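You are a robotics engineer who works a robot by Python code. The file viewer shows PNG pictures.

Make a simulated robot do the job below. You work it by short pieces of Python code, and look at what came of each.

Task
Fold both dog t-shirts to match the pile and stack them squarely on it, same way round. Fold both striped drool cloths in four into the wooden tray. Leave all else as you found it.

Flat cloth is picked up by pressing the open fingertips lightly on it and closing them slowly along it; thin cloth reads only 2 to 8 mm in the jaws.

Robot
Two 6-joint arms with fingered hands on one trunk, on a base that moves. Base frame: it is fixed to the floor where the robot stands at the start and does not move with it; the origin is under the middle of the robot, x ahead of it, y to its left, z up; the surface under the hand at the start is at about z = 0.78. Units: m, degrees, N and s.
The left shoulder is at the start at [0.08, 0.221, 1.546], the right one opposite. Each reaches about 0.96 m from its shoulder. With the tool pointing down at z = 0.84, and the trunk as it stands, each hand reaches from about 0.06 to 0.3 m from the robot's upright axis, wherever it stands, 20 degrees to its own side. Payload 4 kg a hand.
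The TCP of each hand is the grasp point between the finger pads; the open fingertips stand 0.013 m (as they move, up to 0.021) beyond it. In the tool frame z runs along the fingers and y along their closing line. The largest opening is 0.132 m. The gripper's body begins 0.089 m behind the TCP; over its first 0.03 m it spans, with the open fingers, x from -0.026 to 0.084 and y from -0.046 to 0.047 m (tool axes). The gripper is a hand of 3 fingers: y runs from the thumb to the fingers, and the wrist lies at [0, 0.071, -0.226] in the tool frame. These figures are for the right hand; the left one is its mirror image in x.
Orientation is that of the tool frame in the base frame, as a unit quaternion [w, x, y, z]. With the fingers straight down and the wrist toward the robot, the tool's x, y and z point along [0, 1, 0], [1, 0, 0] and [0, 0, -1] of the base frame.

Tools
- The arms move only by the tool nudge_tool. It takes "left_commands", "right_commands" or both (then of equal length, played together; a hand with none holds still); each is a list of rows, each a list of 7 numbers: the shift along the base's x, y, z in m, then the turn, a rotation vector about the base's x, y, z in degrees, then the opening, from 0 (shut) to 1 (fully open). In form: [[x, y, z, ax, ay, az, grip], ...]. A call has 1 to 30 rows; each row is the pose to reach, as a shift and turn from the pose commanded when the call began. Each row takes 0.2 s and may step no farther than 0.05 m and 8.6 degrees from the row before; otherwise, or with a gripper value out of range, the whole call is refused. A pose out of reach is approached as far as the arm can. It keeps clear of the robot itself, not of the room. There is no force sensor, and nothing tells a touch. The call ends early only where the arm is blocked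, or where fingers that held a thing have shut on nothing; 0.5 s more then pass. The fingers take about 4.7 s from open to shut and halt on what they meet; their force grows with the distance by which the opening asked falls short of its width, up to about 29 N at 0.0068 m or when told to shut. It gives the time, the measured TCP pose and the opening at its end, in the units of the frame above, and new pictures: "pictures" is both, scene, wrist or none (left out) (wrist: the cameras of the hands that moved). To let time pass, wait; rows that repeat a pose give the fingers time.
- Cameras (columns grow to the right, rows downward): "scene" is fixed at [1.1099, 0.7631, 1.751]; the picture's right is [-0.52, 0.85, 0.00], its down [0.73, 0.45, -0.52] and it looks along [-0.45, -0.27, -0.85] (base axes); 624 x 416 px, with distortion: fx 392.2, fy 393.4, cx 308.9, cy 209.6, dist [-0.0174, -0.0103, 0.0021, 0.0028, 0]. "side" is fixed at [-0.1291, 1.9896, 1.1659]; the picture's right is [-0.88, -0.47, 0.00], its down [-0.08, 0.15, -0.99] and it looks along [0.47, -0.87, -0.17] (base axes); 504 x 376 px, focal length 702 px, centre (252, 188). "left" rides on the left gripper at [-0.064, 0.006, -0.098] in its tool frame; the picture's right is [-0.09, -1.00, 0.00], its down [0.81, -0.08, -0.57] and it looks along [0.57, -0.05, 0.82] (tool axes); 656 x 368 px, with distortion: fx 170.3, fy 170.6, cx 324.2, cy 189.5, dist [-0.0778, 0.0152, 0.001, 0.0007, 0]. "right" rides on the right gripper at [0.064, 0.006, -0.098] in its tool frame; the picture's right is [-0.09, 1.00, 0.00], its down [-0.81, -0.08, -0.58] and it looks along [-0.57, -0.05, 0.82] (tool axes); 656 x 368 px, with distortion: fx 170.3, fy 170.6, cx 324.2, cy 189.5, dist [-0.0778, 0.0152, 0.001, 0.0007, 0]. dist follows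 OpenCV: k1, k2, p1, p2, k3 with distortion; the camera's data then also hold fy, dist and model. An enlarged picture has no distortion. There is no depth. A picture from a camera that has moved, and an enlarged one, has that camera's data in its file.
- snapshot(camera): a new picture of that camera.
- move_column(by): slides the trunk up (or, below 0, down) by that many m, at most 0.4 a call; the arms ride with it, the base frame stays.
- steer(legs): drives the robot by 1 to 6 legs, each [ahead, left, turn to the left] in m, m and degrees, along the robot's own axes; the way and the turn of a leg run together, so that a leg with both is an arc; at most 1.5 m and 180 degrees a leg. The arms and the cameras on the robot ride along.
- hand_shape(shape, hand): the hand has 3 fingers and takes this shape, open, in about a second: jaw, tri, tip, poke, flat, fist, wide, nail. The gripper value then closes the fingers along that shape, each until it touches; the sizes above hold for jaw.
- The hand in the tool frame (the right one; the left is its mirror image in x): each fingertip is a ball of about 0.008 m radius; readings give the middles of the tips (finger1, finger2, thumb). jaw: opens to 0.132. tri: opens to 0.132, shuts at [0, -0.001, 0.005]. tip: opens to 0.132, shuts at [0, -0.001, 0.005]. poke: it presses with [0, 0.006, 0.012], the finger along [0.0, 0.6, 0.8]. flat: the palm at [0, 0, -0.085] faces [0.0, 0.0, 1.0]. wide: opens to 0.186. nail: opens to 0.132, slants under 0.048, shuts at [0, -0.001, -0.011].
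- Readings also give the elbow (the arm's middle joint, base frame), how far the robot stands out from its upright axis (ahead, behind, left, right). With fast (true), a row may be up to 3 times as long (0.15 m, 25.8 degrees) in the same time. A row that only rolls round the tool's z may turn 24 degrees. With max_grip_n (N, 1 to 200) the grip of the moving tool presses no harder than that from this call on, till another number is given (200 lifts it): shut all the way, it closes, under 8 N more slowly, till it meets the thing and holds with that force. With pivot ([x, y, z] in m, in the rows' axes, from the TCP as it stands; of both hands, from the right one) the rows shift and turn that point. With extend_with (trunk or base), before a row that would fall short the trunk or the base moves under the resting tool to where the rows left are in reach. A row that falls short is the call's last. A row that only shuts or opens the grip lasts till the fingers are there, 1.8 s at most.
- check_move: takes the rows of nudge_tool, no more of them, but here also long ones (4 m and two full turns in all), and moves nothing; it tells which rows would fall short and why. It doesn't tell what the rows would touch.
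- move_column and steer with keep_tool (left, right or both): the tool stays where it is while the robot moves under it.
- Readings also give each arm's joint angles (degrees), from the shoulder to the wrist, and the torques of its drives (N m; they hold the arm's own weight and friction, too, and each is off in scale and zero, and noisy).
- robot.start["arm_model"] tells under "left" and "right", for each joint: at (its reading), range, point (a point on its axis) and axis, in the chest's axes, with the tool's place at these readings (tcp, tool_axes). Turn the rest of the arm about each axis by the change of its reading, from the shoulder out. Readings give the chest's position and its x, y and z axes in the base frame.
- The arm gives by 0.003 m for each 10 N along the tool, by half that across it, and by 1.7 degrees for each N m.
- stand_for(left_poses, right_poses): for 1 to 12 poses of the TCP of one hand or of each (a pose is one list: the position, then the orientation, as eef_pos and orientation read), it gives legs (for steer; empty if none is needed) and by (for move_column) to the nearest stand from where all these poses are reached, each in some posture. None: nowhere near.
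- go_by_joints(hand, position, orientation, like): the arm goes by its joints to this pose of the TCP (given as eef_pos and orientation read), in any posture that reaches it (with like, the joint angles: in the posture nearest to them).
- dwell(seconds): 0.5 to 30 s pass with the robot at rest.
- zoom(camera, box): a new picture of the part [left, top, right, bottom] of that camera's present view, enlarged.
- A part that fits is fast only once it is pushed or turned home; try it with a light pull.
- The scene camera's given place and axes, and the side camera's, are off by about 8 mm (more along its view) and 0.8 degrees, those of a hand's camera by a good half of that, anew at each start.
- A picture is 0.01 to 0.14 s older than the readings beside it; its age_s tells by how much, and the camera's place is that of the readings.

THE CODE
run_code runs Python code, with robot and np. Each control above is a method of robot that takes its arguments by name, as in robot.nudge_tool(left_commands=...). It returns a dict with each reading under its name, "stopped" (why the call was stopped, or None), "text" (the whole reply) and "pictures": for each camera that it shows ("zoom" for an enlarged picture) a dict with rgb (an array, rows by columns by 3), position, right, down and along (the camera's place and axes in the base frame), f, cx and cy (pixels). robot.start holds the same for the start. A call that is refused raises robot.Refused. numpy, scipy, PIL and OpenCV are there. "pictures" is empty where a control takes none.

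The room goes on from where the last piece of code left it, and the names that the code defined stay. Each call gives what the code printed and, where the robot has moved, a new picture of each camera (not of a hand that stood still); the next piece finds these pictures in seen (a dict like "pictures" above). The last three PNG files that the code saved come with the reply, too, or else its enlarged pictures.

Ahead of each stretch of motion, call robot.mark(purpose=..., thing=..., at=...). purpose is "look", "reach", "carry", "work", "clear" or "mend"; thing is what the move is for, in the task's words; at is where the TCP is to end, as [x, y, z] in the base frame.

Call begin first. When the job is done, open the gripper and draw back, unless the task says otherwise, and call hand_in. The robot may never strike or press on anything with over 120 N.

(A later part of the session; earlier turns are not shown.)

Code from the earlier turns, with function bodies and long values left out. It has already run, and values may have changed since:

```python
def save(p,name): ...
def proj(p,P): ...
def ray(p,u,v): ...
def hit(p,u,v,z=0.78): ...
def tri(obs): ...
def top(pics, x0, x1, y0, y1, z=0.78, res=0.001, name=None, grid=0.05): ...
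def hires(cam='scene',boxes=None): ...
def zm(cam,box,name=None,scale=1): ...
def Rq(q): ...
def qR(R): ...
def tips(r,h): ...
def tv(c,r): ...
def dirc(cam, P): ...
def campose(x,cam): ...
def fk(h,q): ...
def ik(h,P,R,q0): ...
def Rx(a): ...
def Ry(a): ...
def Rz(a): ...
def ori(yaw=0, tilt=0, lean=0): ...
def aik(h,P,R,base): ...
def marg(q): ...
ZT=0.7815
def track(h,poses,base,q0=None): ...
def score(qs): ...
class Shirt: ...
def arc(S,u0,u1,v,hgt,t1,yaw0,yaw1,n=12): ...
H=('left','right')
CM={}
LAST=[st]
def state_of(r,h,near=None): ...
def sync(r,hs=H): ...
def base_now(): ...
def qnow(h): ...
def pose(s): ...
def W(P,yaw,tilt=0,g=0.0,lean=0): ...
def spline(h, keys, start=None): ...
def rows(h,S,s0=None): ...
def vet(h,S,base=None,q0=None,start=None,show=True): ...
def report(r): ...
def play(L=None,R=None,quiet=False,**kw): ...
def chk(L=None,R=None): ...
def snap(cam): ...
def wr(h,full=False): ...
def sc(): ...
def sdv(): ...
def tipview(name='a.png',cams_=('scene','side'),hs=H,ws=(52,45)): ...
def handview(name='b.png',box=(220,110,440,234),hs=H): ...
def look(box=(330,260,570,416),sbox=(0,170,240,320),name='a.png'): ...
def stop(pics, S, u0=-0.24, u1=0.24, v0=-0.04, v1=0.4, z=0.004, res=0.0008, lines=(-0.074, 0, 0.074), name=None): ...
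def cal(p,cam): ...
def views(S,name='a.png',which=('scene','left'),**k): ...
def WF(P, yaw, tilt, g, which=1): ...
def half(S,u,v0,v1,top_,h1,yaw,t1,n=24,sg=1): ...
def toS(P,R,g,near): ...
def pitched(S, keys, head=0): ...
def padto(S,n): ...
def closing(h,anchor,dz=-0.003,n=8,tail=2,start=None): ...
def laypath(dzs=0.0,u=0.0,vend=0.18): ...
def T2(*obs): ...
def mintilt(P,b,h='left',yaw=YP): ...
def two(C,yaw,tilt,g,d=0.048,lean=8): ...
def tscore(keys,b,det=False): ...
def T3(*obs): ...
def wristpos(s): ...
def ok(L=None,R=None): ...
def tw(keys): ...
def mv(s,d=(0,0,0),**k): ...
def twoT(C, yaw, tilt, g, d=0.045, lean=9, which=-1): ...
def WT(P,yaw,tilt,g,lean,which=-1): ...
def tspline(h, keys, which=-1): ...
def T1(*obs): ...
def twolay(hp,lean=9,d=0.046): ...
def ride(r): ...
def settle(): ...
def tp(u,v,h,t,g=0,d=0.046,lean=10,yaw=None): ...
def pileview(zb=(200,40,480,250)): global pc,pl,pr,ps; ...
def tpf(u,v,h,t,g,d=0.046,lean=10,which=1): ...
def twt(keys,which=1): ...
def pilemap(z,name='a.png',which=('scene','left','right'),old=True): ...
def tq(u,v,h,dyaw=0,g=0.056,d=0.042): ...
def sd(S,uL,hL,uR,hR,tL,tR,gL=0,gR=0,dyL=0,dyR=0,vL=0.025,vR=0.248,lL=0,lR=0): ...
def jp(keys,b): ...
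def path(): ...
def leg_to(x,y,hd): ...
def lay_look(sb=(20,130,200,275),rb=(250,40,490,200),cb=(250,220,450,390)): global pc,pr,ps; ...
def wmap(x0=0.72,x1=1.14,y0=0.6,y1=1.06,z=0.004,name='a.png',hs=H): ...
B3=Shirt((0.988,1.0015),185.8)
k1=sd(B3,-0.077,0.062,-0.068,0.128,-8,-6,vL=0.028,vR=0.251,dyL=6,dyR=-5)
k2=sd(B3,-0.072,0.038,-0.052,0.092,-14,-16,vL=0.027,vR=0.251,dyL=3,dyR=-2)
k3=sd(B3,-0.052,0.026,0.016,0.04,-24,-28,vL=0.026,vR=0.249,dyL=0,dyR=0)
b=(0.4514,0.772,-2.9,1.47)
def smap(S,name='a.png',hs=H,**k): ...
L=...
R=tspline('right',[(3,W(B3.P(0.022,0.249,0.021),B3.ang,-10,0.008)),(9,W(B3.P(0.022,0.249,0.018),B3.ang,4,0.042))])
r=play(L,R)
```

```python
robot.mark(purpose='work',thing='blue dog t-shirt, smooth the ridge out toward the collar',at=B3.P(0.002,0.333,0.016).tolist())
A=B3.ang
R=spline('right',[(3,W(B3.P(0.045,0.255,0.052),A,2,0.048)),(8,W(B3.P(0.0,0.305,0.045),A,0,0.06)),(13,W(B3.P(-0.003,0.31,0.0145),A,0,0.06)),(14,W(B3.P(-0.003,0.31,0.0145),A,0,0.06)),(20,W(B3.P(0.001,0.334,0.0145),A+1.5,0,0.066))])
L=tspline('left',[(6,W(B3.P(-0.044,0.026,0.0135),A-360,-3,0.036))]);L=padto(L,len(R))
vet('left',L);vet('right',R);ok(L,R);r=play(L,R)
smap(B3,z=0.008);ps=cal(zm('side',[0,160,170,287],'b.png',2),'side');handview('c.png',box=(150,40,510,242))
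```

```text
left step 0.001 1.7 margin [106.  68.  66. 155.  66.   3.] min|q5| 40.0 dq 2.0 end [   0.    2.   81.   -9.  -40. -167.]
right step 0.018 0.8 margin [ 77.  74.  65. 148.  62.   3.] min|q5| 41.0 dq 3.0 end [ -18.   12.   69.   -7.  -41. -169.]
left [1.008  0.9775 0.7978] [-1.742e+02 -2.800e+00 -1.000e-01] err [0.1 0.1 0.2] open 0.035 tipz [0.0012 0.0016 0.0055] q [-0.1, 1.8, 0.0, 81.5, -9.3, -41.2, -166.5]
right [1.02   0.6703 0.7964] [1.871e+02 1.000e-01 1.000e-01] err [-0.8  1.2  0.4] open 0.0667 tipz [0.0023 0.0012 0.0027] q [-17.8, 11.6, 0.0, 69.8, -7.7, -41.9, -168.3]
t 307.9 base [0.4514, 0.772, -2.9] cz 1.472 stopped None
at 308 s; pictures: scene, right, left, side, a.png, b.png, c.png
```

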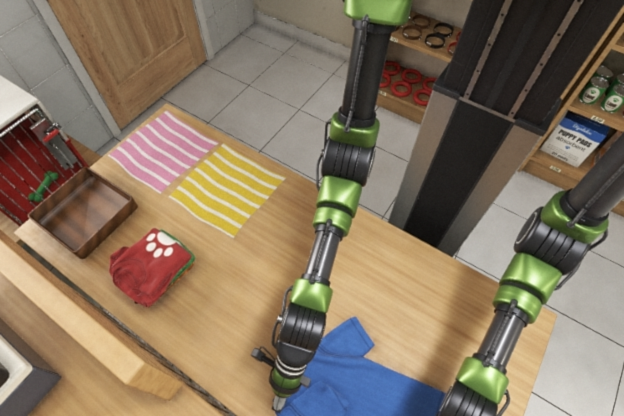

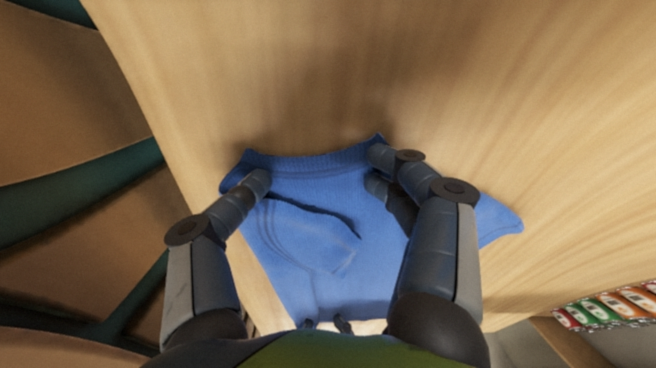

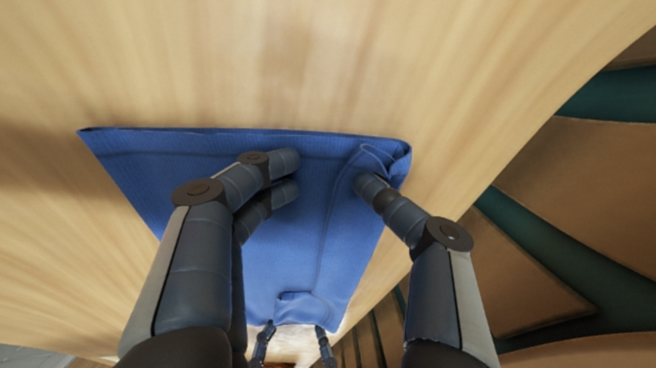

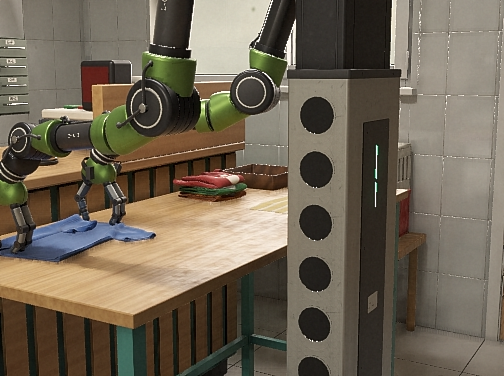

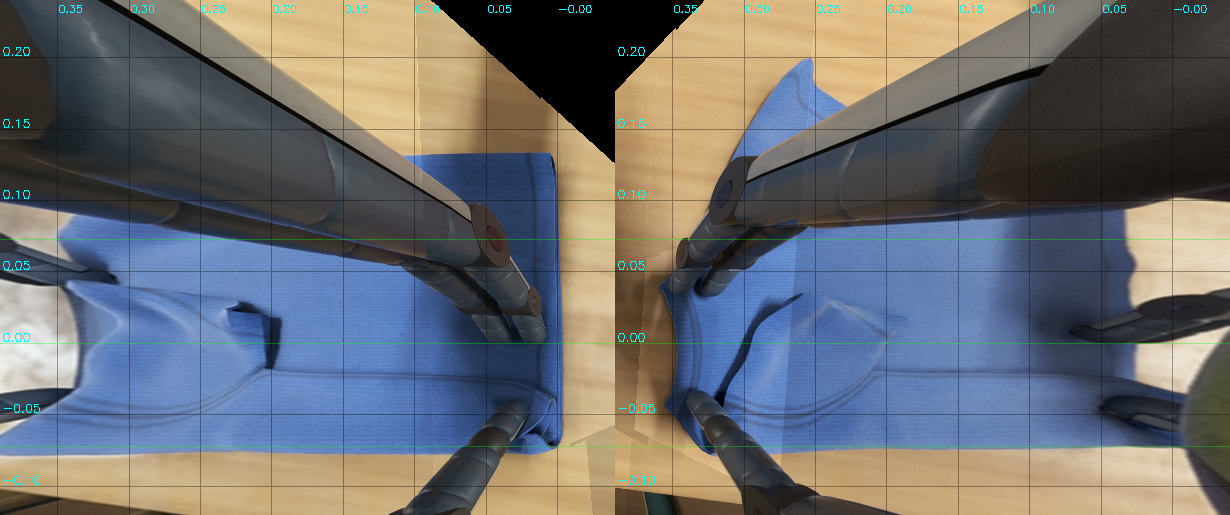

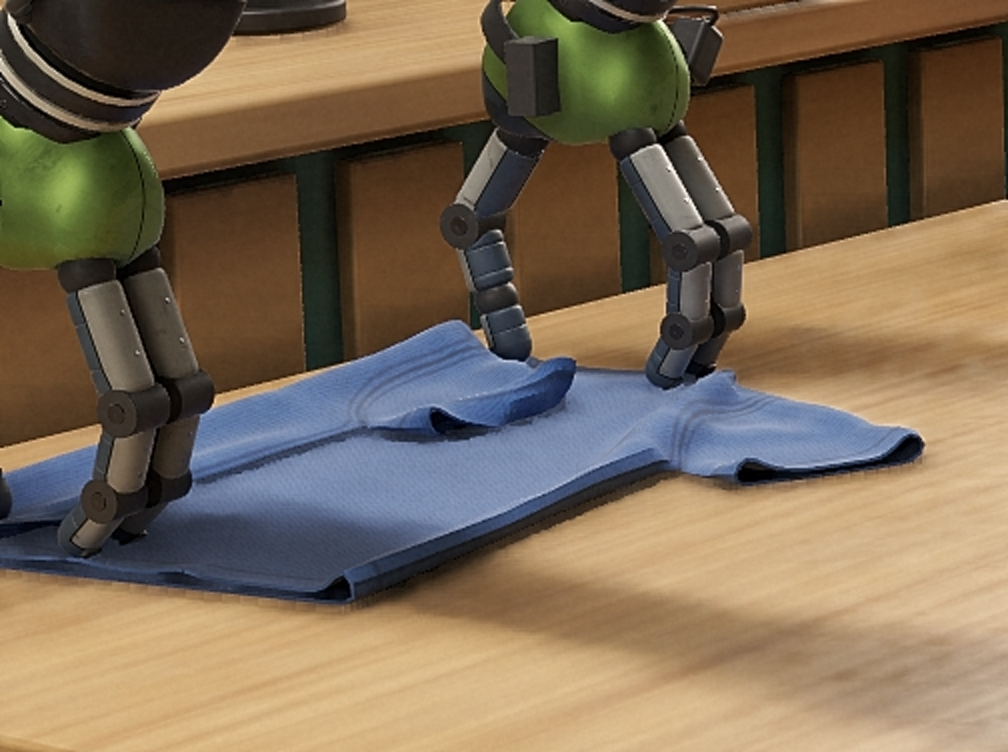

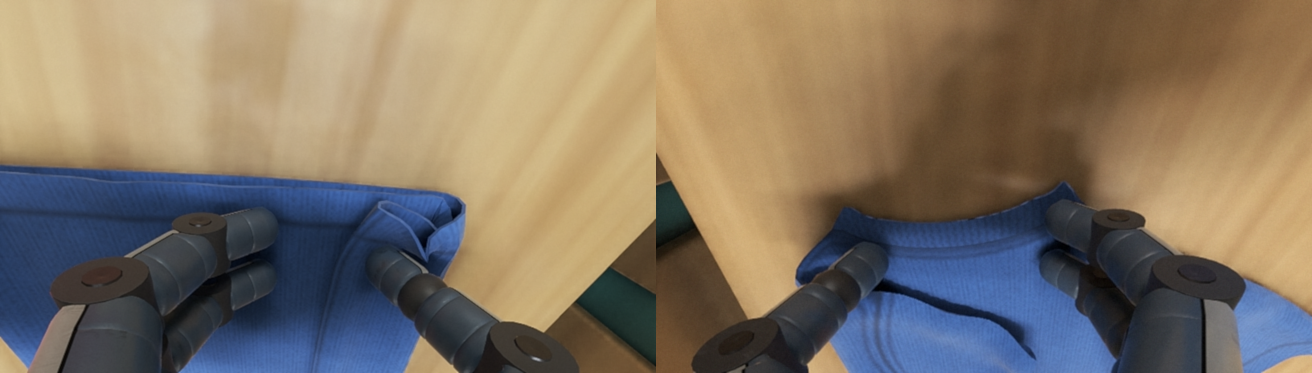

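```python
robot.mark(purpose='reach',thing='blue dog t-shirt, near sleeve and hem corner',at=B3.P(0.18,0.243,0.012).tolist())
L=spline('left',[(4,mv(CM['left'],(0,0,0.035))),(14,W(B3.P(0.115,0.028,0.05),A-360+2,0,0.028))])
R=spline('right',[(4,mv(CM['right'],(0,0,0.04))),(14,W(B3.P(0.17,0.25,0.06),A-3,0,0.034))])
vet('left',L);vet('right',R);ok(L,R);r=play(L,R)
smap(B3,z=0.005);ps=cal(zm('side',[0,160,200,287],'b.png',2),'side');handview('c.png',box=(150,40,510,242))
```

```text
left step 0.02 0.5 margin [102.  49.  41. 151.  65.   4.] min|q5| 40.0 dq 3.0 end [  -5.  -17.  106.  -13.  -50. -160.]
right step 0.028 0.7 margin [ 68.  56.  45. 139.  56.   2.] min|q5| 41.0 dq 5.0 end [ -39.  -10.  102.  -25.  -59. -140.]
left [0.8761 0.9618 0.8314] [-172.5   -0.2    0. ] err [-0.3 -0.2 -0.1] open 0.027 tipz [0.0371 0.0367 0.038 ] q [-4.9, -17.3, 0.0, 106.1, -12.8, -50.2, -160.0]
right [0.8437 0.7362 0.8421] [182.8  -0.2   0.2] err [-0.4  0.6  0.6] open 0.0322 tipz [0.0474 0.0463 0.0476] q [-39.3, -10.2, 0.0, 101.8, -24.8, -59.0, -139.8]
t 311.4 base [0.4514, 0.7719, -2.9] cz 1.472 stopped None
at 311 s; pictures: scene, right, left, side, a.png, b.png, c.png
```

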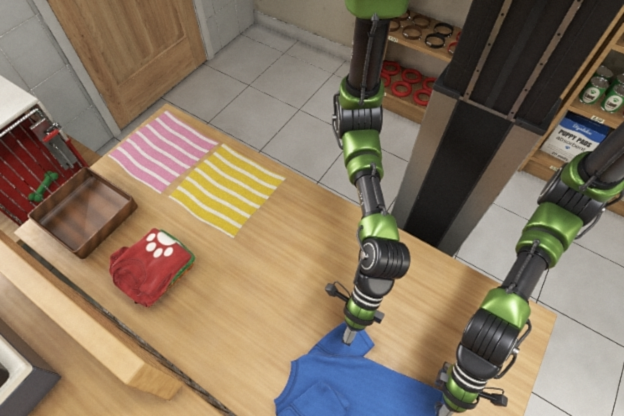

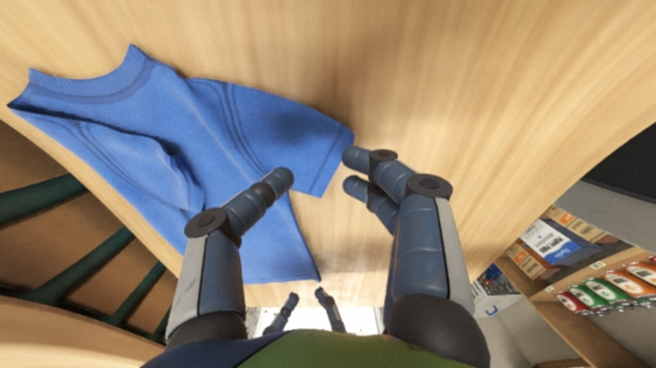

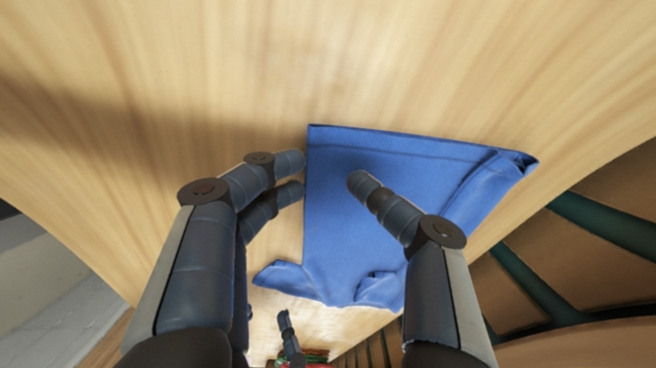

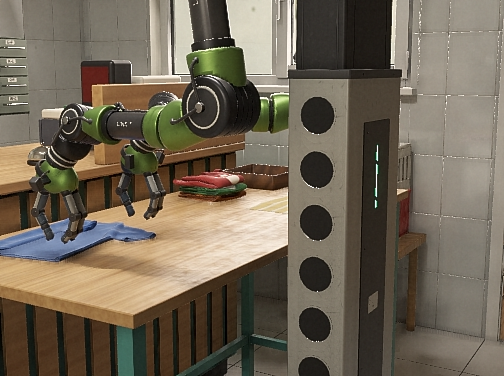

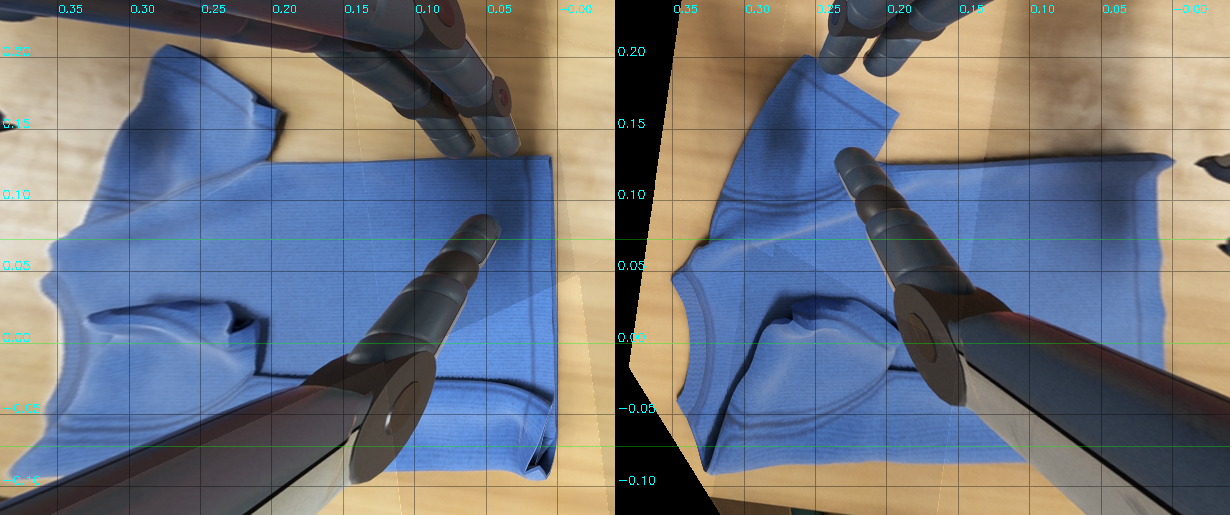

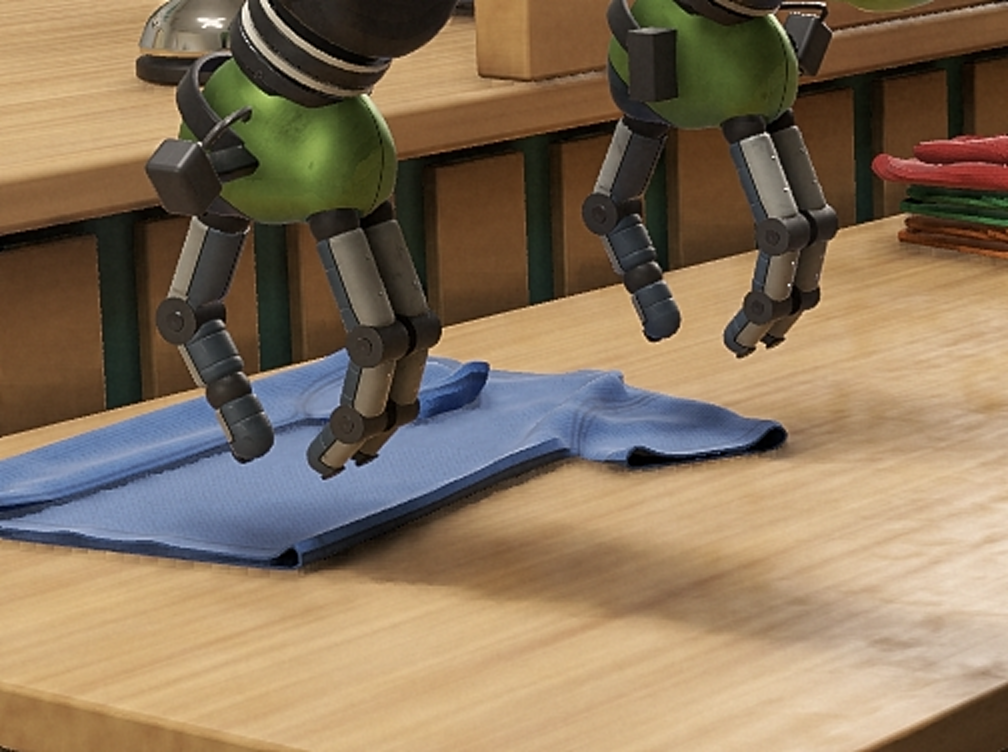

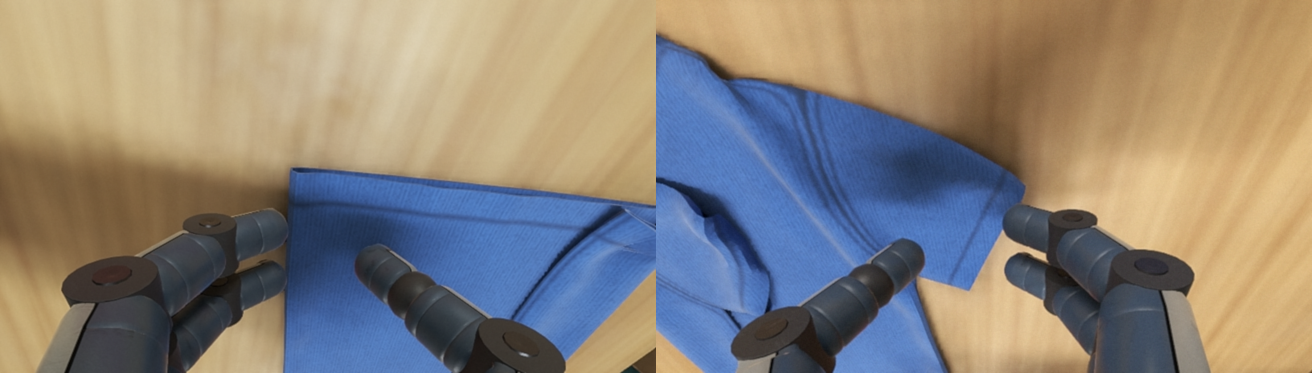

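```python
L,R=tw([(3,sd(B3,0.119,0.032,0.179,0.036,0,0,0.027,0.029,vL=0.029,vR=0.242)),(8,sd(B3,0.120,0.012,0.181,0.012,0,0,0.027,0.029,vL=0.029,vR=0.241))])
L=np.vstack([L,closing('left',1,start=L[-1])]);R=np.vstack([R,closing('right',1,start=R[-1])])
vet('left',L);vet('right',R);ok(L,R);r=play(L,R)
for h in H: print(r[h+'_fingertips'],B3.uv(CM[h]))
handview('a.png')
robot.mark(purpose='work',thing='blue dog t-shirt, fold near side in',at=B3.P(-0.015,0.25,0.035).tolist())
L,R=tw([(4,sd(B3,0.099,0.025,0.158,0.048,3,3,vL=0.028,vR=0.244)),(11,sd(B3,0.085,0.044,0.095,0.098,14,16,vL=0.027,vR=0.248,dyL=3))])
vet('left',L);vet('right',R);ok(L,R);r=play(L,R)
smap(B3,'b.png',z=0.005);ps=cal(zm('side',[0,160,200,287],'c.png',2),'side')
```

```text
left step 0.008 1.0 margin [102.  48.  41. 151.  65.  10.] min|q5| 43.0 dq 1.0 end [  -4.  -14.   96.  -12.  -43. -162.]
right step 0.012 1.4 margin [ 66.  55.  45. 138.  56.  32.] min|q5| 50.0 dq 2.0 end [ -39.   -7.   90.  -25.  -50. -139.]
left [0.8916 0.9622 0.7923] [-1.741e+02 -2.000e-01  1.000e-01] err [-0.8 -0.4  1.8] open 0.0083 tipz [-0.0004 -0.001   0.0035] q [-3.9, -13.9, 0.0, 96.6, -11.7, -43.8, -161.7]
right [0.8534 0.7466 0.793 ] [185.7   0.    0.3] err [-0.8  0.9  2.5] open 0.009 tipz [0.001  0.0006 0.003 ] q [-39.1, -7.0, 0.0, 90.5, -25.4, -50.6, -139.1]
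t 315.3 base [0.4513, 0.7719, -2.9] cz 1.472 stopped None
[[-0.0122, 0.0081, 0.0031], [0.0118, 0.0094, 0.0038], [-0.0005, -0.0053, -0.0007]] [0.099 0.029]
[[0.0122, 0.008, 0.0026], [-0.012, 0.0062, 0.0028], [0.0002, -0.0049, 0.0005]] [0.159 0.241]
left step 0.005 2.2 margin [103.  52.  48. 152.  50.   6.] min|q5| 43.0 dq 3.0 end [  -1.   -5.   95.   -6.  -65. -166.]
right step 0.016 2.5 margin [ 68.  59.  50. 139.  40.  14.] min|q5| 50.0 dq 3.0 end [ -30.    9.   89.   -9.  -75. -158.]
left [0.9059 0.966  0.8255] [-1.711e+02  1.380e+01 -1.000e-01] err [-0.3 -0.   0. ] open 0.0082 tipz [0.035  0.035  0.0354] q [-1.2, -4.7, 0.0, 95.6, -6.3, -65.4, -165.8]
right [0.9179 0.746  0.8798] [1.855e+02 1.570e+01 1.000e-01] err [-0.6  0.8  0.3] open 0.0078 tipz [0.0891 0.0893 0.0885] q [-29.8, 8.6, 0.0, 89.4, -9.1, -75.3, -158.0]
t 318.0 base [0.4514, 0.7719, -2.9] cz 1.472 stopped None
at 318 s; pictures: scene, right, left, side, a.png, b.png, c.png
```

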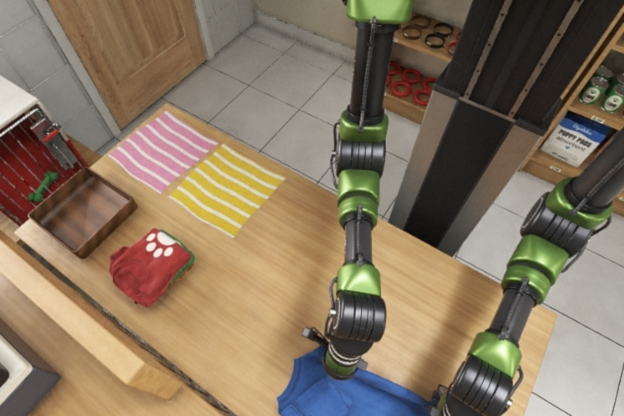

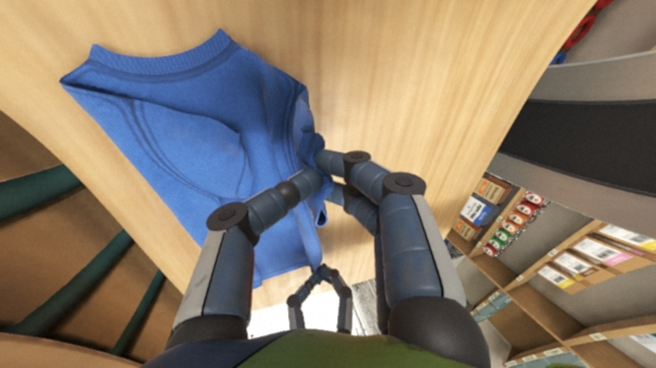

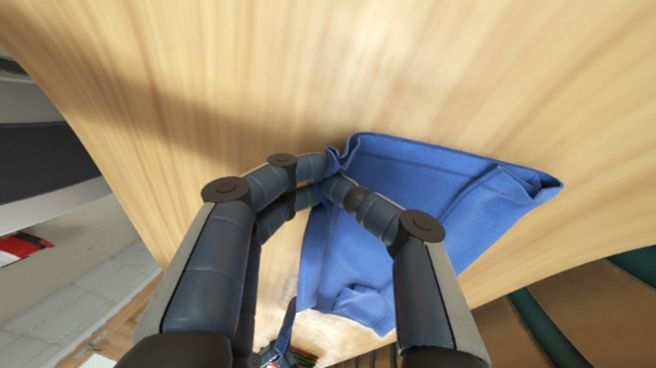

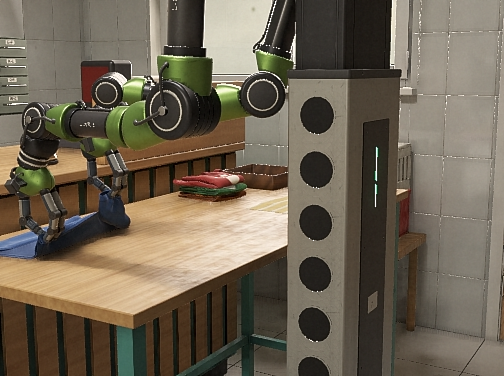

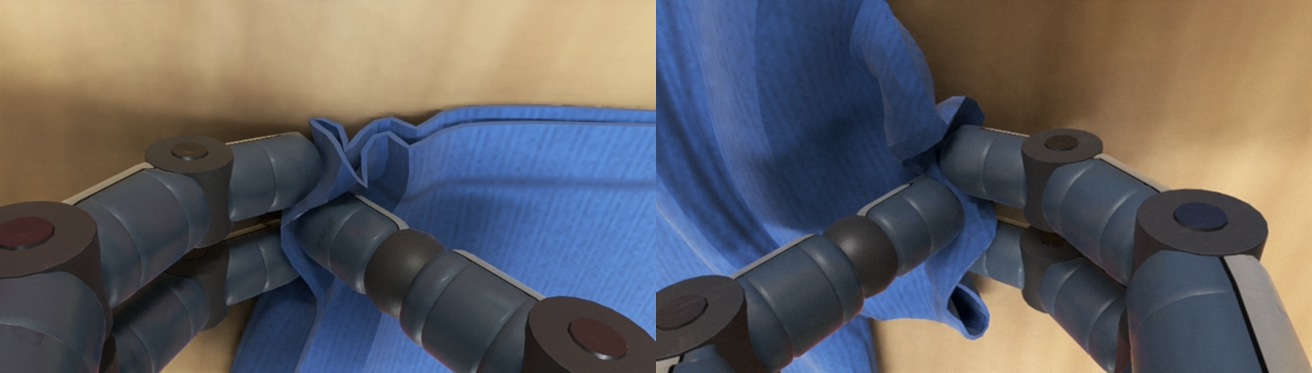

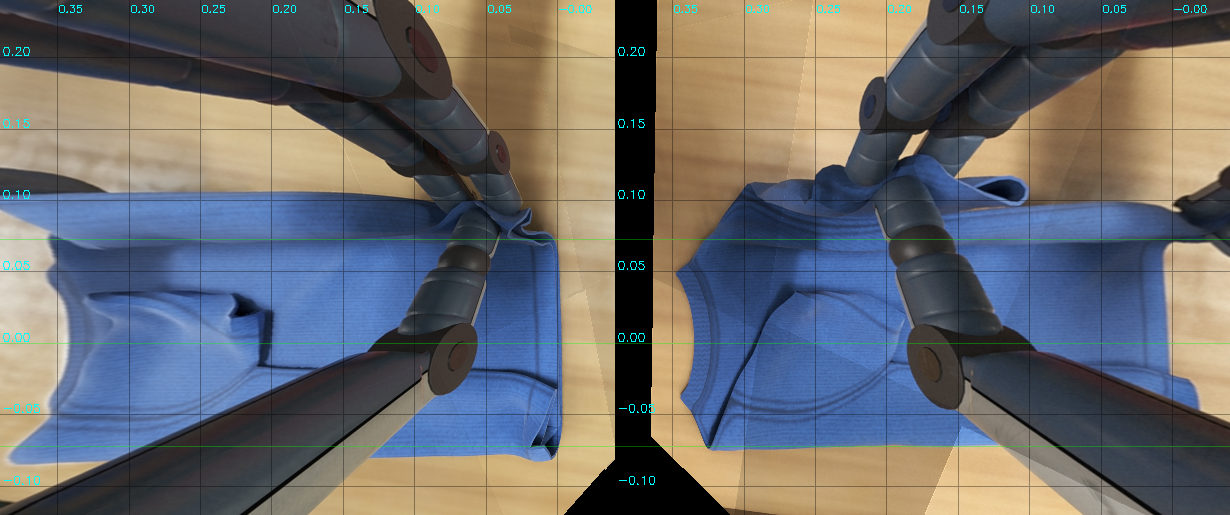

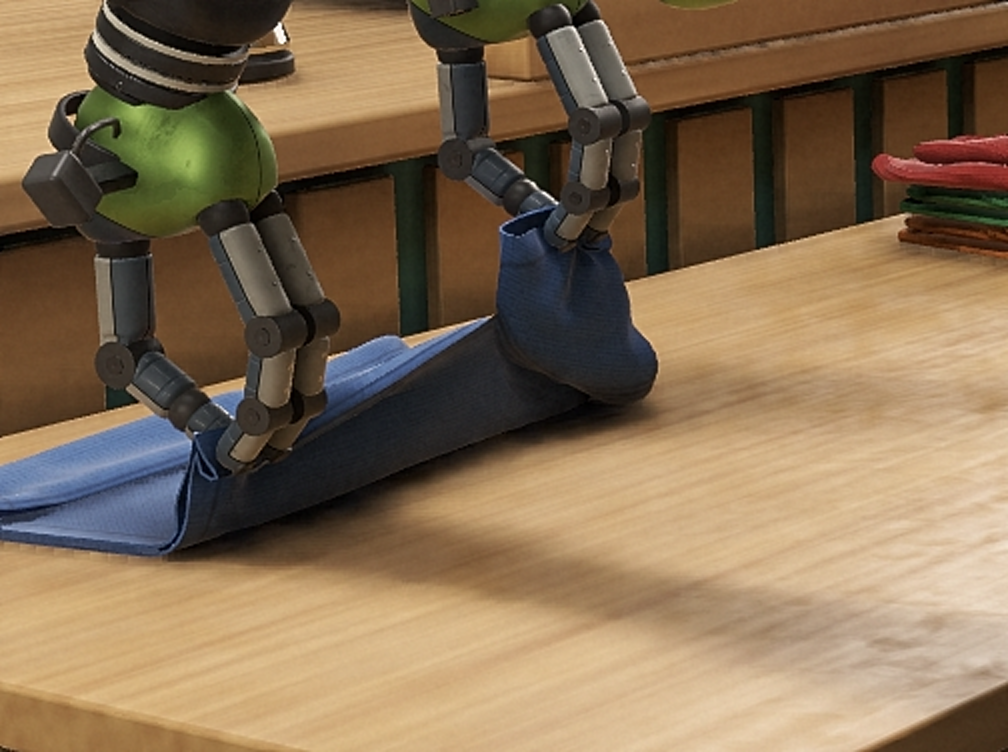

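```python
B4=Shirt(B3.P(0.006,0.0),B3.ang)
L,R=tw([(5,sd(B4,0.066,0.039,0.04,0.088,22,22,vL=0.027,vR=0.25,dyL=4)),(11,sd(B4,0.053,0.027,-0.008,0.05,30,28,vL=0.027,vR=0.25,dyL=5,dyR=-2))])
vet('left',L);vet('right',R);ok(L,R);r=play(L,R)
smap(B4,'a.png',z=0.01,u1=0.16);ps=cal(zm('side',[0,160,200,287],'b.png',2),'side');handview('c.png',box=(150,40,510,242))
```

```text
left step 0.004 2.1 margin [105.  61.  52. 158.  41.   4.] min|q5| 65.0 dq 3.0 end [   2.   10.   74.   -2.  -74. -168.]
right step 0.014 1.6 margin [ 77.  75.  32. 155.  40.  10.] min|q5| 61.0 dq 8.0 end [ -24.   38.   34.   -4.  -61. -161.]
left [0.9313 0.969  0.8084] [-1.693e+02  3.010e+01 -1.000e-01] err [-0.7  0.3 -0.1] open 0.0082 tipz [0.0203 0.0196 0.0171] q [1.5, 9.8, 0.0, 75.5, -2.3, -75.5, -167.6]
right [1.0152 0.7541 0.8314] [183.9  28.    0. ] err [-0.1  1.1 -0.1] open 0.0077 tipz [0.0424 0.0423 0.0392] q [-24.2, 37.2, 0.0, 37.2, -4.2, -62.9, -160.9]
t 321.2 base [0.4514, 0.7719, -2.9] cz 1.4695 stopped None
at 321 s; pictures: scene, right, left, side, a.png, b.png, c.png
```

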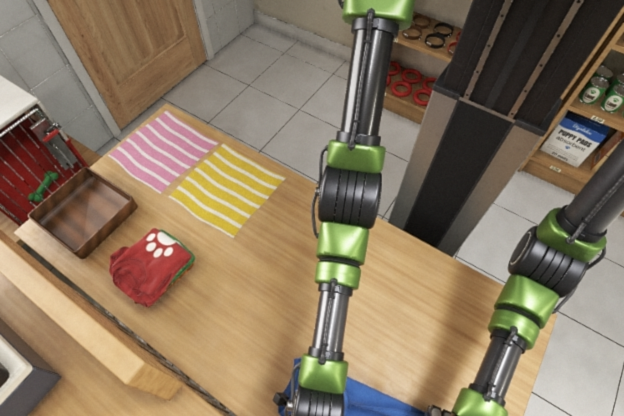

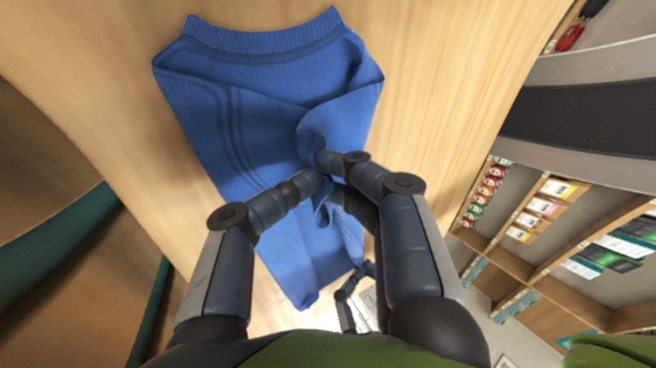

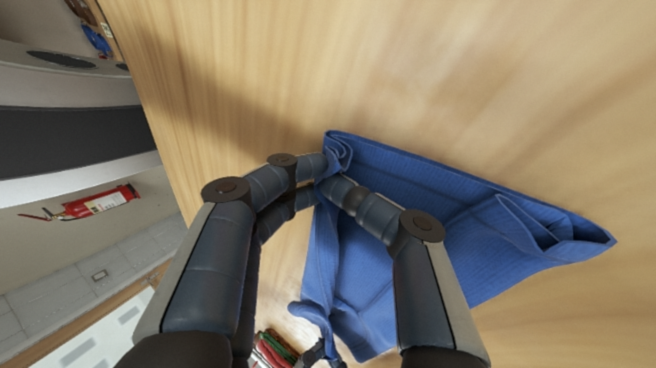

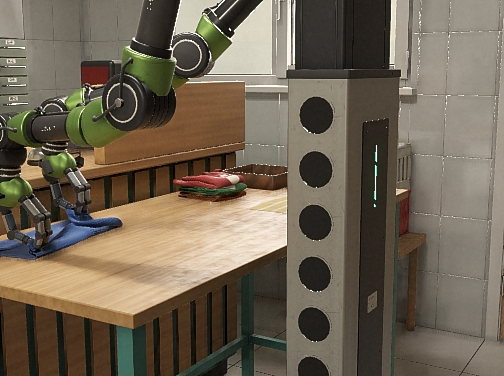

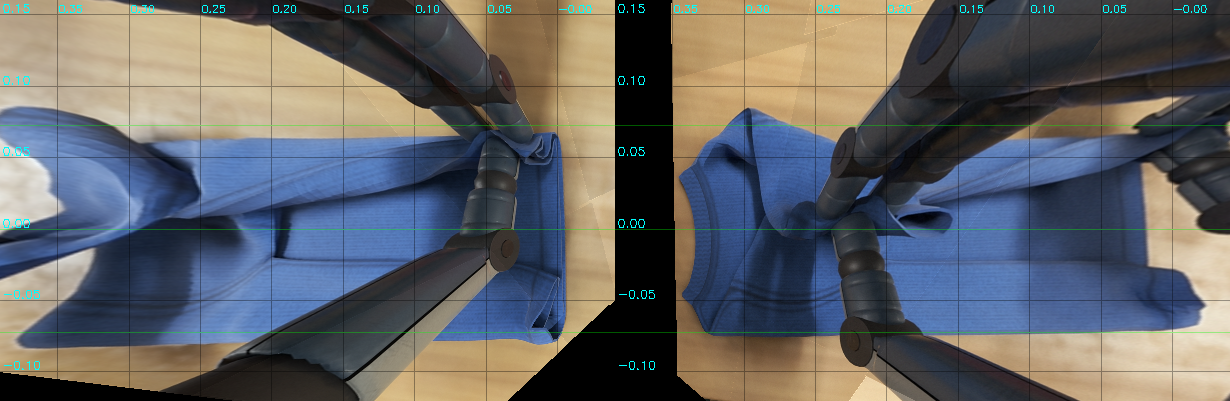

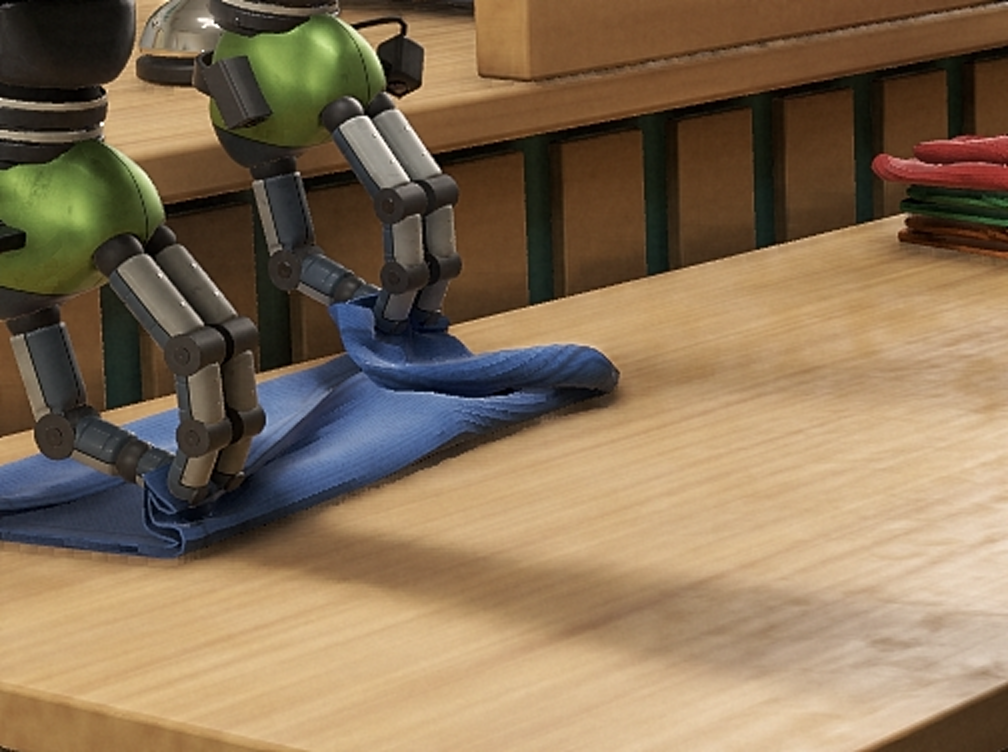

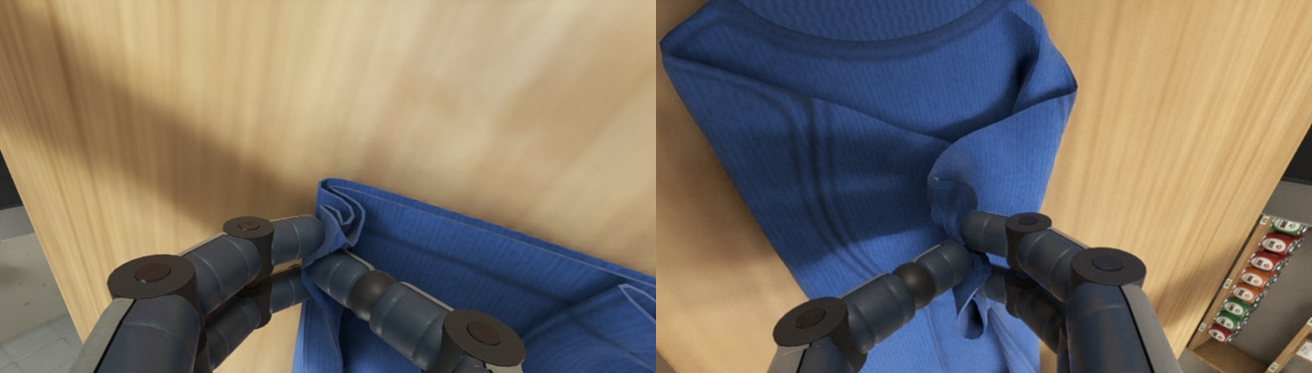

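```python
L,R=tw([(5,sd(B4,0.051,0.027,-0.03,0.038,30,20,vL=0.027,vR=0.246,dyL=5,dyR=-4))])
vet('left',L);vet('right',R);ok(L,R);play(L,R,quiet=True)
print([np.r_[B4.uv(t),t[2]-ZT].round(3) for h in H for t in tips(LAST[0],h)])
robot.mark(purpose='clear',thing='blue dog t-shirt, near flap',at=B4.P(-0.05,0.246,0.04).tolist())
L=tspline('left',[(6,W(B4.P(0.054,0.027,0.028),B4.ang-355,6,0.03))],which=1)
R=tspline('right',[(6,W(B4.P(-0.025,0.246,0.037),B4.ang-4,2,0.03))],which=1)
vet('left',L);vet('right',R);ok(L,R);r=play(L,R)
smap(B4,'a.png',z=0.01,u1=0.16);ps=cal(zm('side',[0,160,200,287],'b.png',2),'side');handview('c.png',box=(150,40,510,242))
```

```text
left step 0.001 0.0 margin [105.  76.  72. 162.  40.   4.] min|q5| 75.0 dq 0.0 end [   2.   10.   74.   -2.  -75. -168.]
right step 0.008 2.4 margin [ 82.  86.  33. 156.  53.  11.] min|q5| 54.0 dq 2.0 end [ -25.   36.   37.   -8.  -54. -156.]
[array([0.061, 0.016, 0.029]), array([0.059, 0.041, 0.028]), array([0.049, 0.027, 0.026]), array([-0.021,  0.255,  0.037]), array([-0.024,  0.232,  0.037]), array([-0.034,  0.245,  0.036])]
left step 0.005 5.8 margin [105.  64.  57. 154.  40.   4.] min|q5| 55.0 dq 5.0 end [  -1.   -2.   90.  -10.  -55. -162.]
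right step 0.005 4.3 margin [ 80.  88.  35. 145.  61.  16.] min|q5| 46.0 dq 5.0 end [ -27.   24.   57.  -19.  -46. -149.]
left [0.9539 0.9727 0.8124] [-169.3    6.1   -0.2] err [-0.6 -0.4  0.4] open 0.0286 tipz [0.0208 0.018  0.0166] q [-1.0, -1.9, 0.0, 90.2, -9.9, -55.5, -162.2]
right [1.0545 0.7601 0.8229] [ 1.817e+02  2.200e+00 -1.000e-01] err [-0.9  0.7  0.2] open 0.0286 tipz [0.0282 0.0292 0.0282] q [-26.9, 23.4, 0.0, 58.1, -18.5, -47.2, -149.2]
t 325.2 base [0.4514, 0.772, -2.9] cz 1.4695 stopped None
at 325 s; pictures: scene, right, left, side, a.png, b.png, c.png
```

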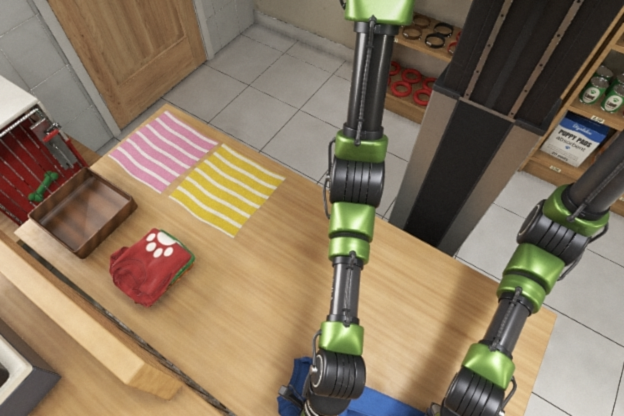

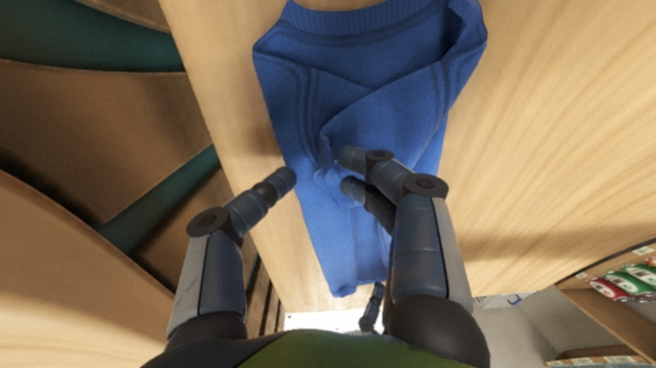

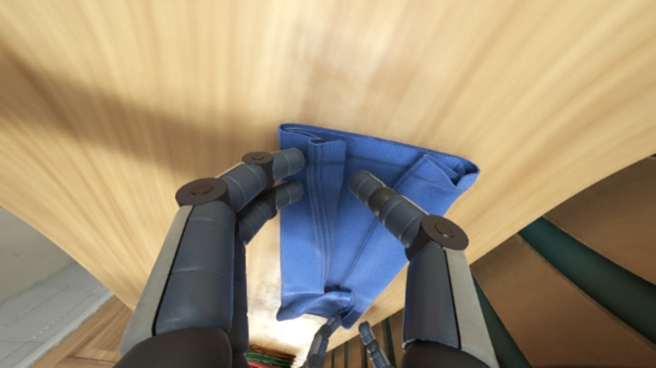

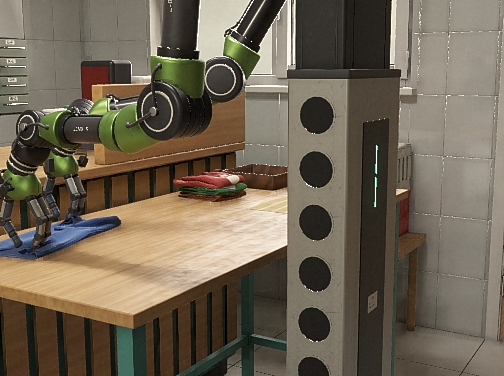

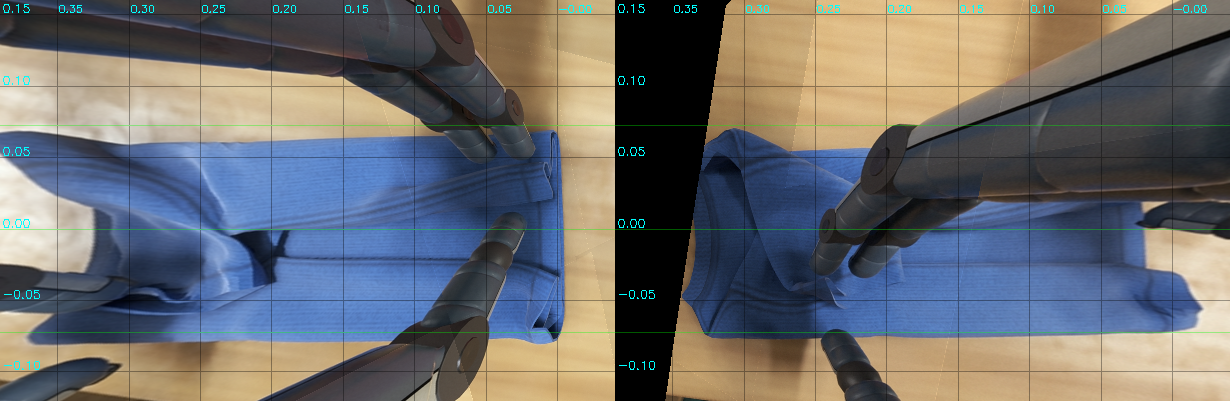

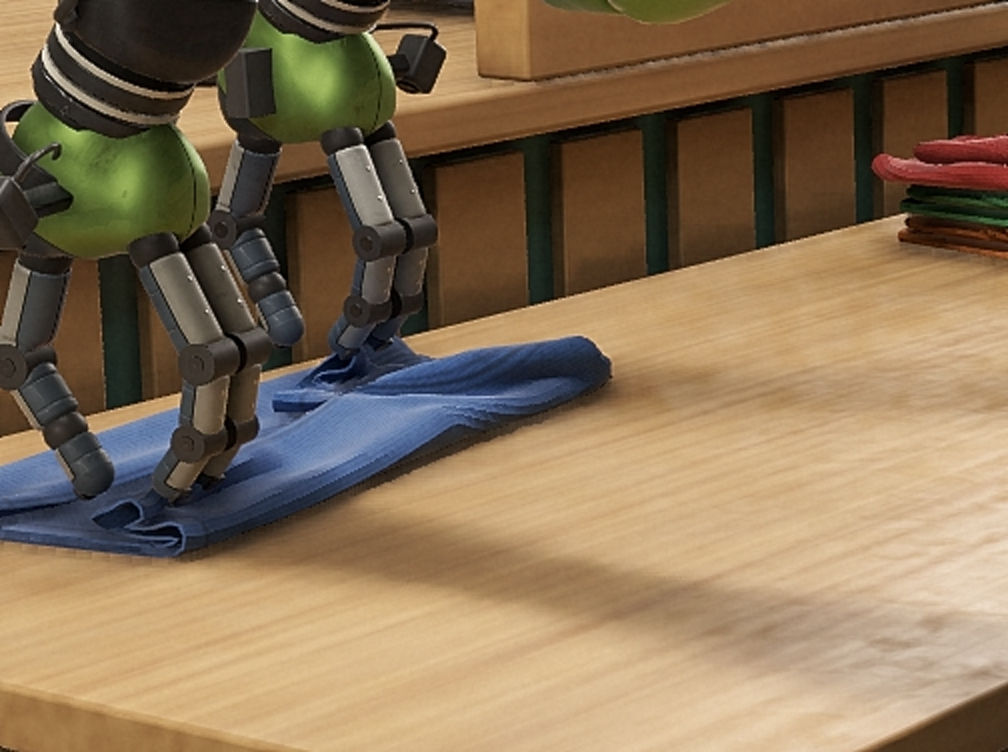

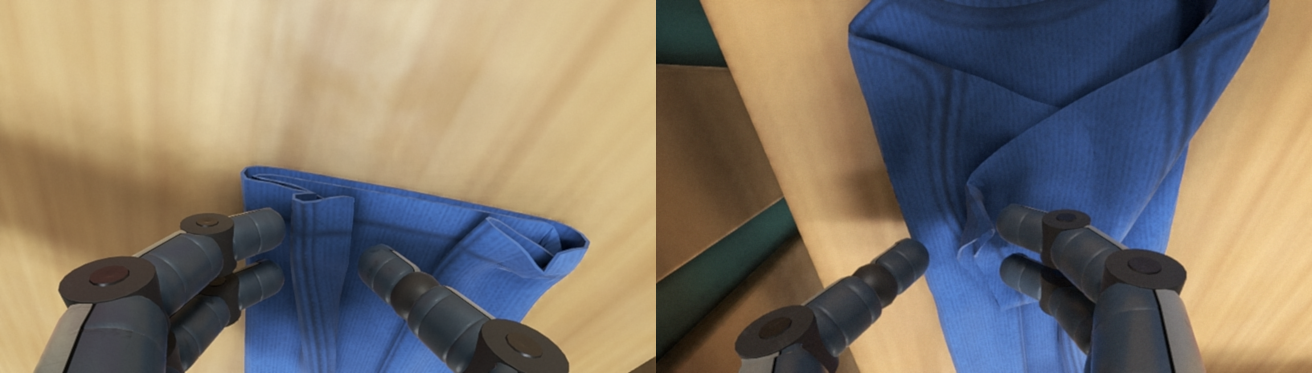

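```python
robot.mark(purpose='reach',thing='blue dog t-shirt, middle of the folded strip',at=B4.P(-0.006,0.172,0.018).tolist())
yv=B4.ang+90-360
L=spline('left',[(3,mv(CM['left'],(0,0,0.025),yaw=-160,g=0.045)),(16,W(B4.P(-0.006,0.165,0.06),yv-2,3,0.116)),(19,W(B4.P(-0.006,0.172,0.045),yv,3,0.12))])
R=padto(spline('right',[(3,mv(CM['right'],(-0.005,-0.005,0.035))),(14,W([0.96,0.57,ZT+0.11],166,0,0.03))]),len(L))
vet('left',L);vet('right',R);ok(L,R);r=play(L,R)
print([np.r_[B4.uv(t),t[2]-ZT].round(3) for t in tips(r,'left')])
smap(B4,'a.png',z=0.01,u1=0.16);ps=cal(zm('side',[0,160,200,287],'b.png',2),'side')
```

```text
left step 0.016 7.4 margin [ 85.  64.  53. 128.  12.  10.] min|q5| 55.0 dq 9.0 end [ -22.   23.   59.  -32. -101.  -60.]
right step 0.027 2.2 margin [ 80.  65.  46. 145.  53.  15.] min|q5| 46.0 dq 5.0 end [  -9.   -1.  101.  -15.  -62. -157.]
left [1.0047 0.829  0.8267] [-84.5   2.9  -0. ] err [-0.7 -1.4  0.2] open 0.121 tipz [0.0352 0.0352 0.0297] q [-22.1, 22.9, 0.0, 59.6, -32.1, -101.4, -60.6]
right [0.9592 0.5697 0.8919] [165.9  -0.    0.2] err [-0.8 -0.3  0.4] open 0.0286 tipz [0.0964 0.0973 0.0981] q [-9.2, -1.4, 0.0, 101.9, -14.8, -63.0, -157.3]
t 329.9 base [0.4514, 0.7719, -2.9] cz 1.4695 stopped None
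[array([0.007, 0.241, 0.043]), array([-0.016,  0.241,  0.043]), array([-0.006,  0.104,  0.038])]
at 330 s; pictures: scene, right, left, side, a.png, b.png
```

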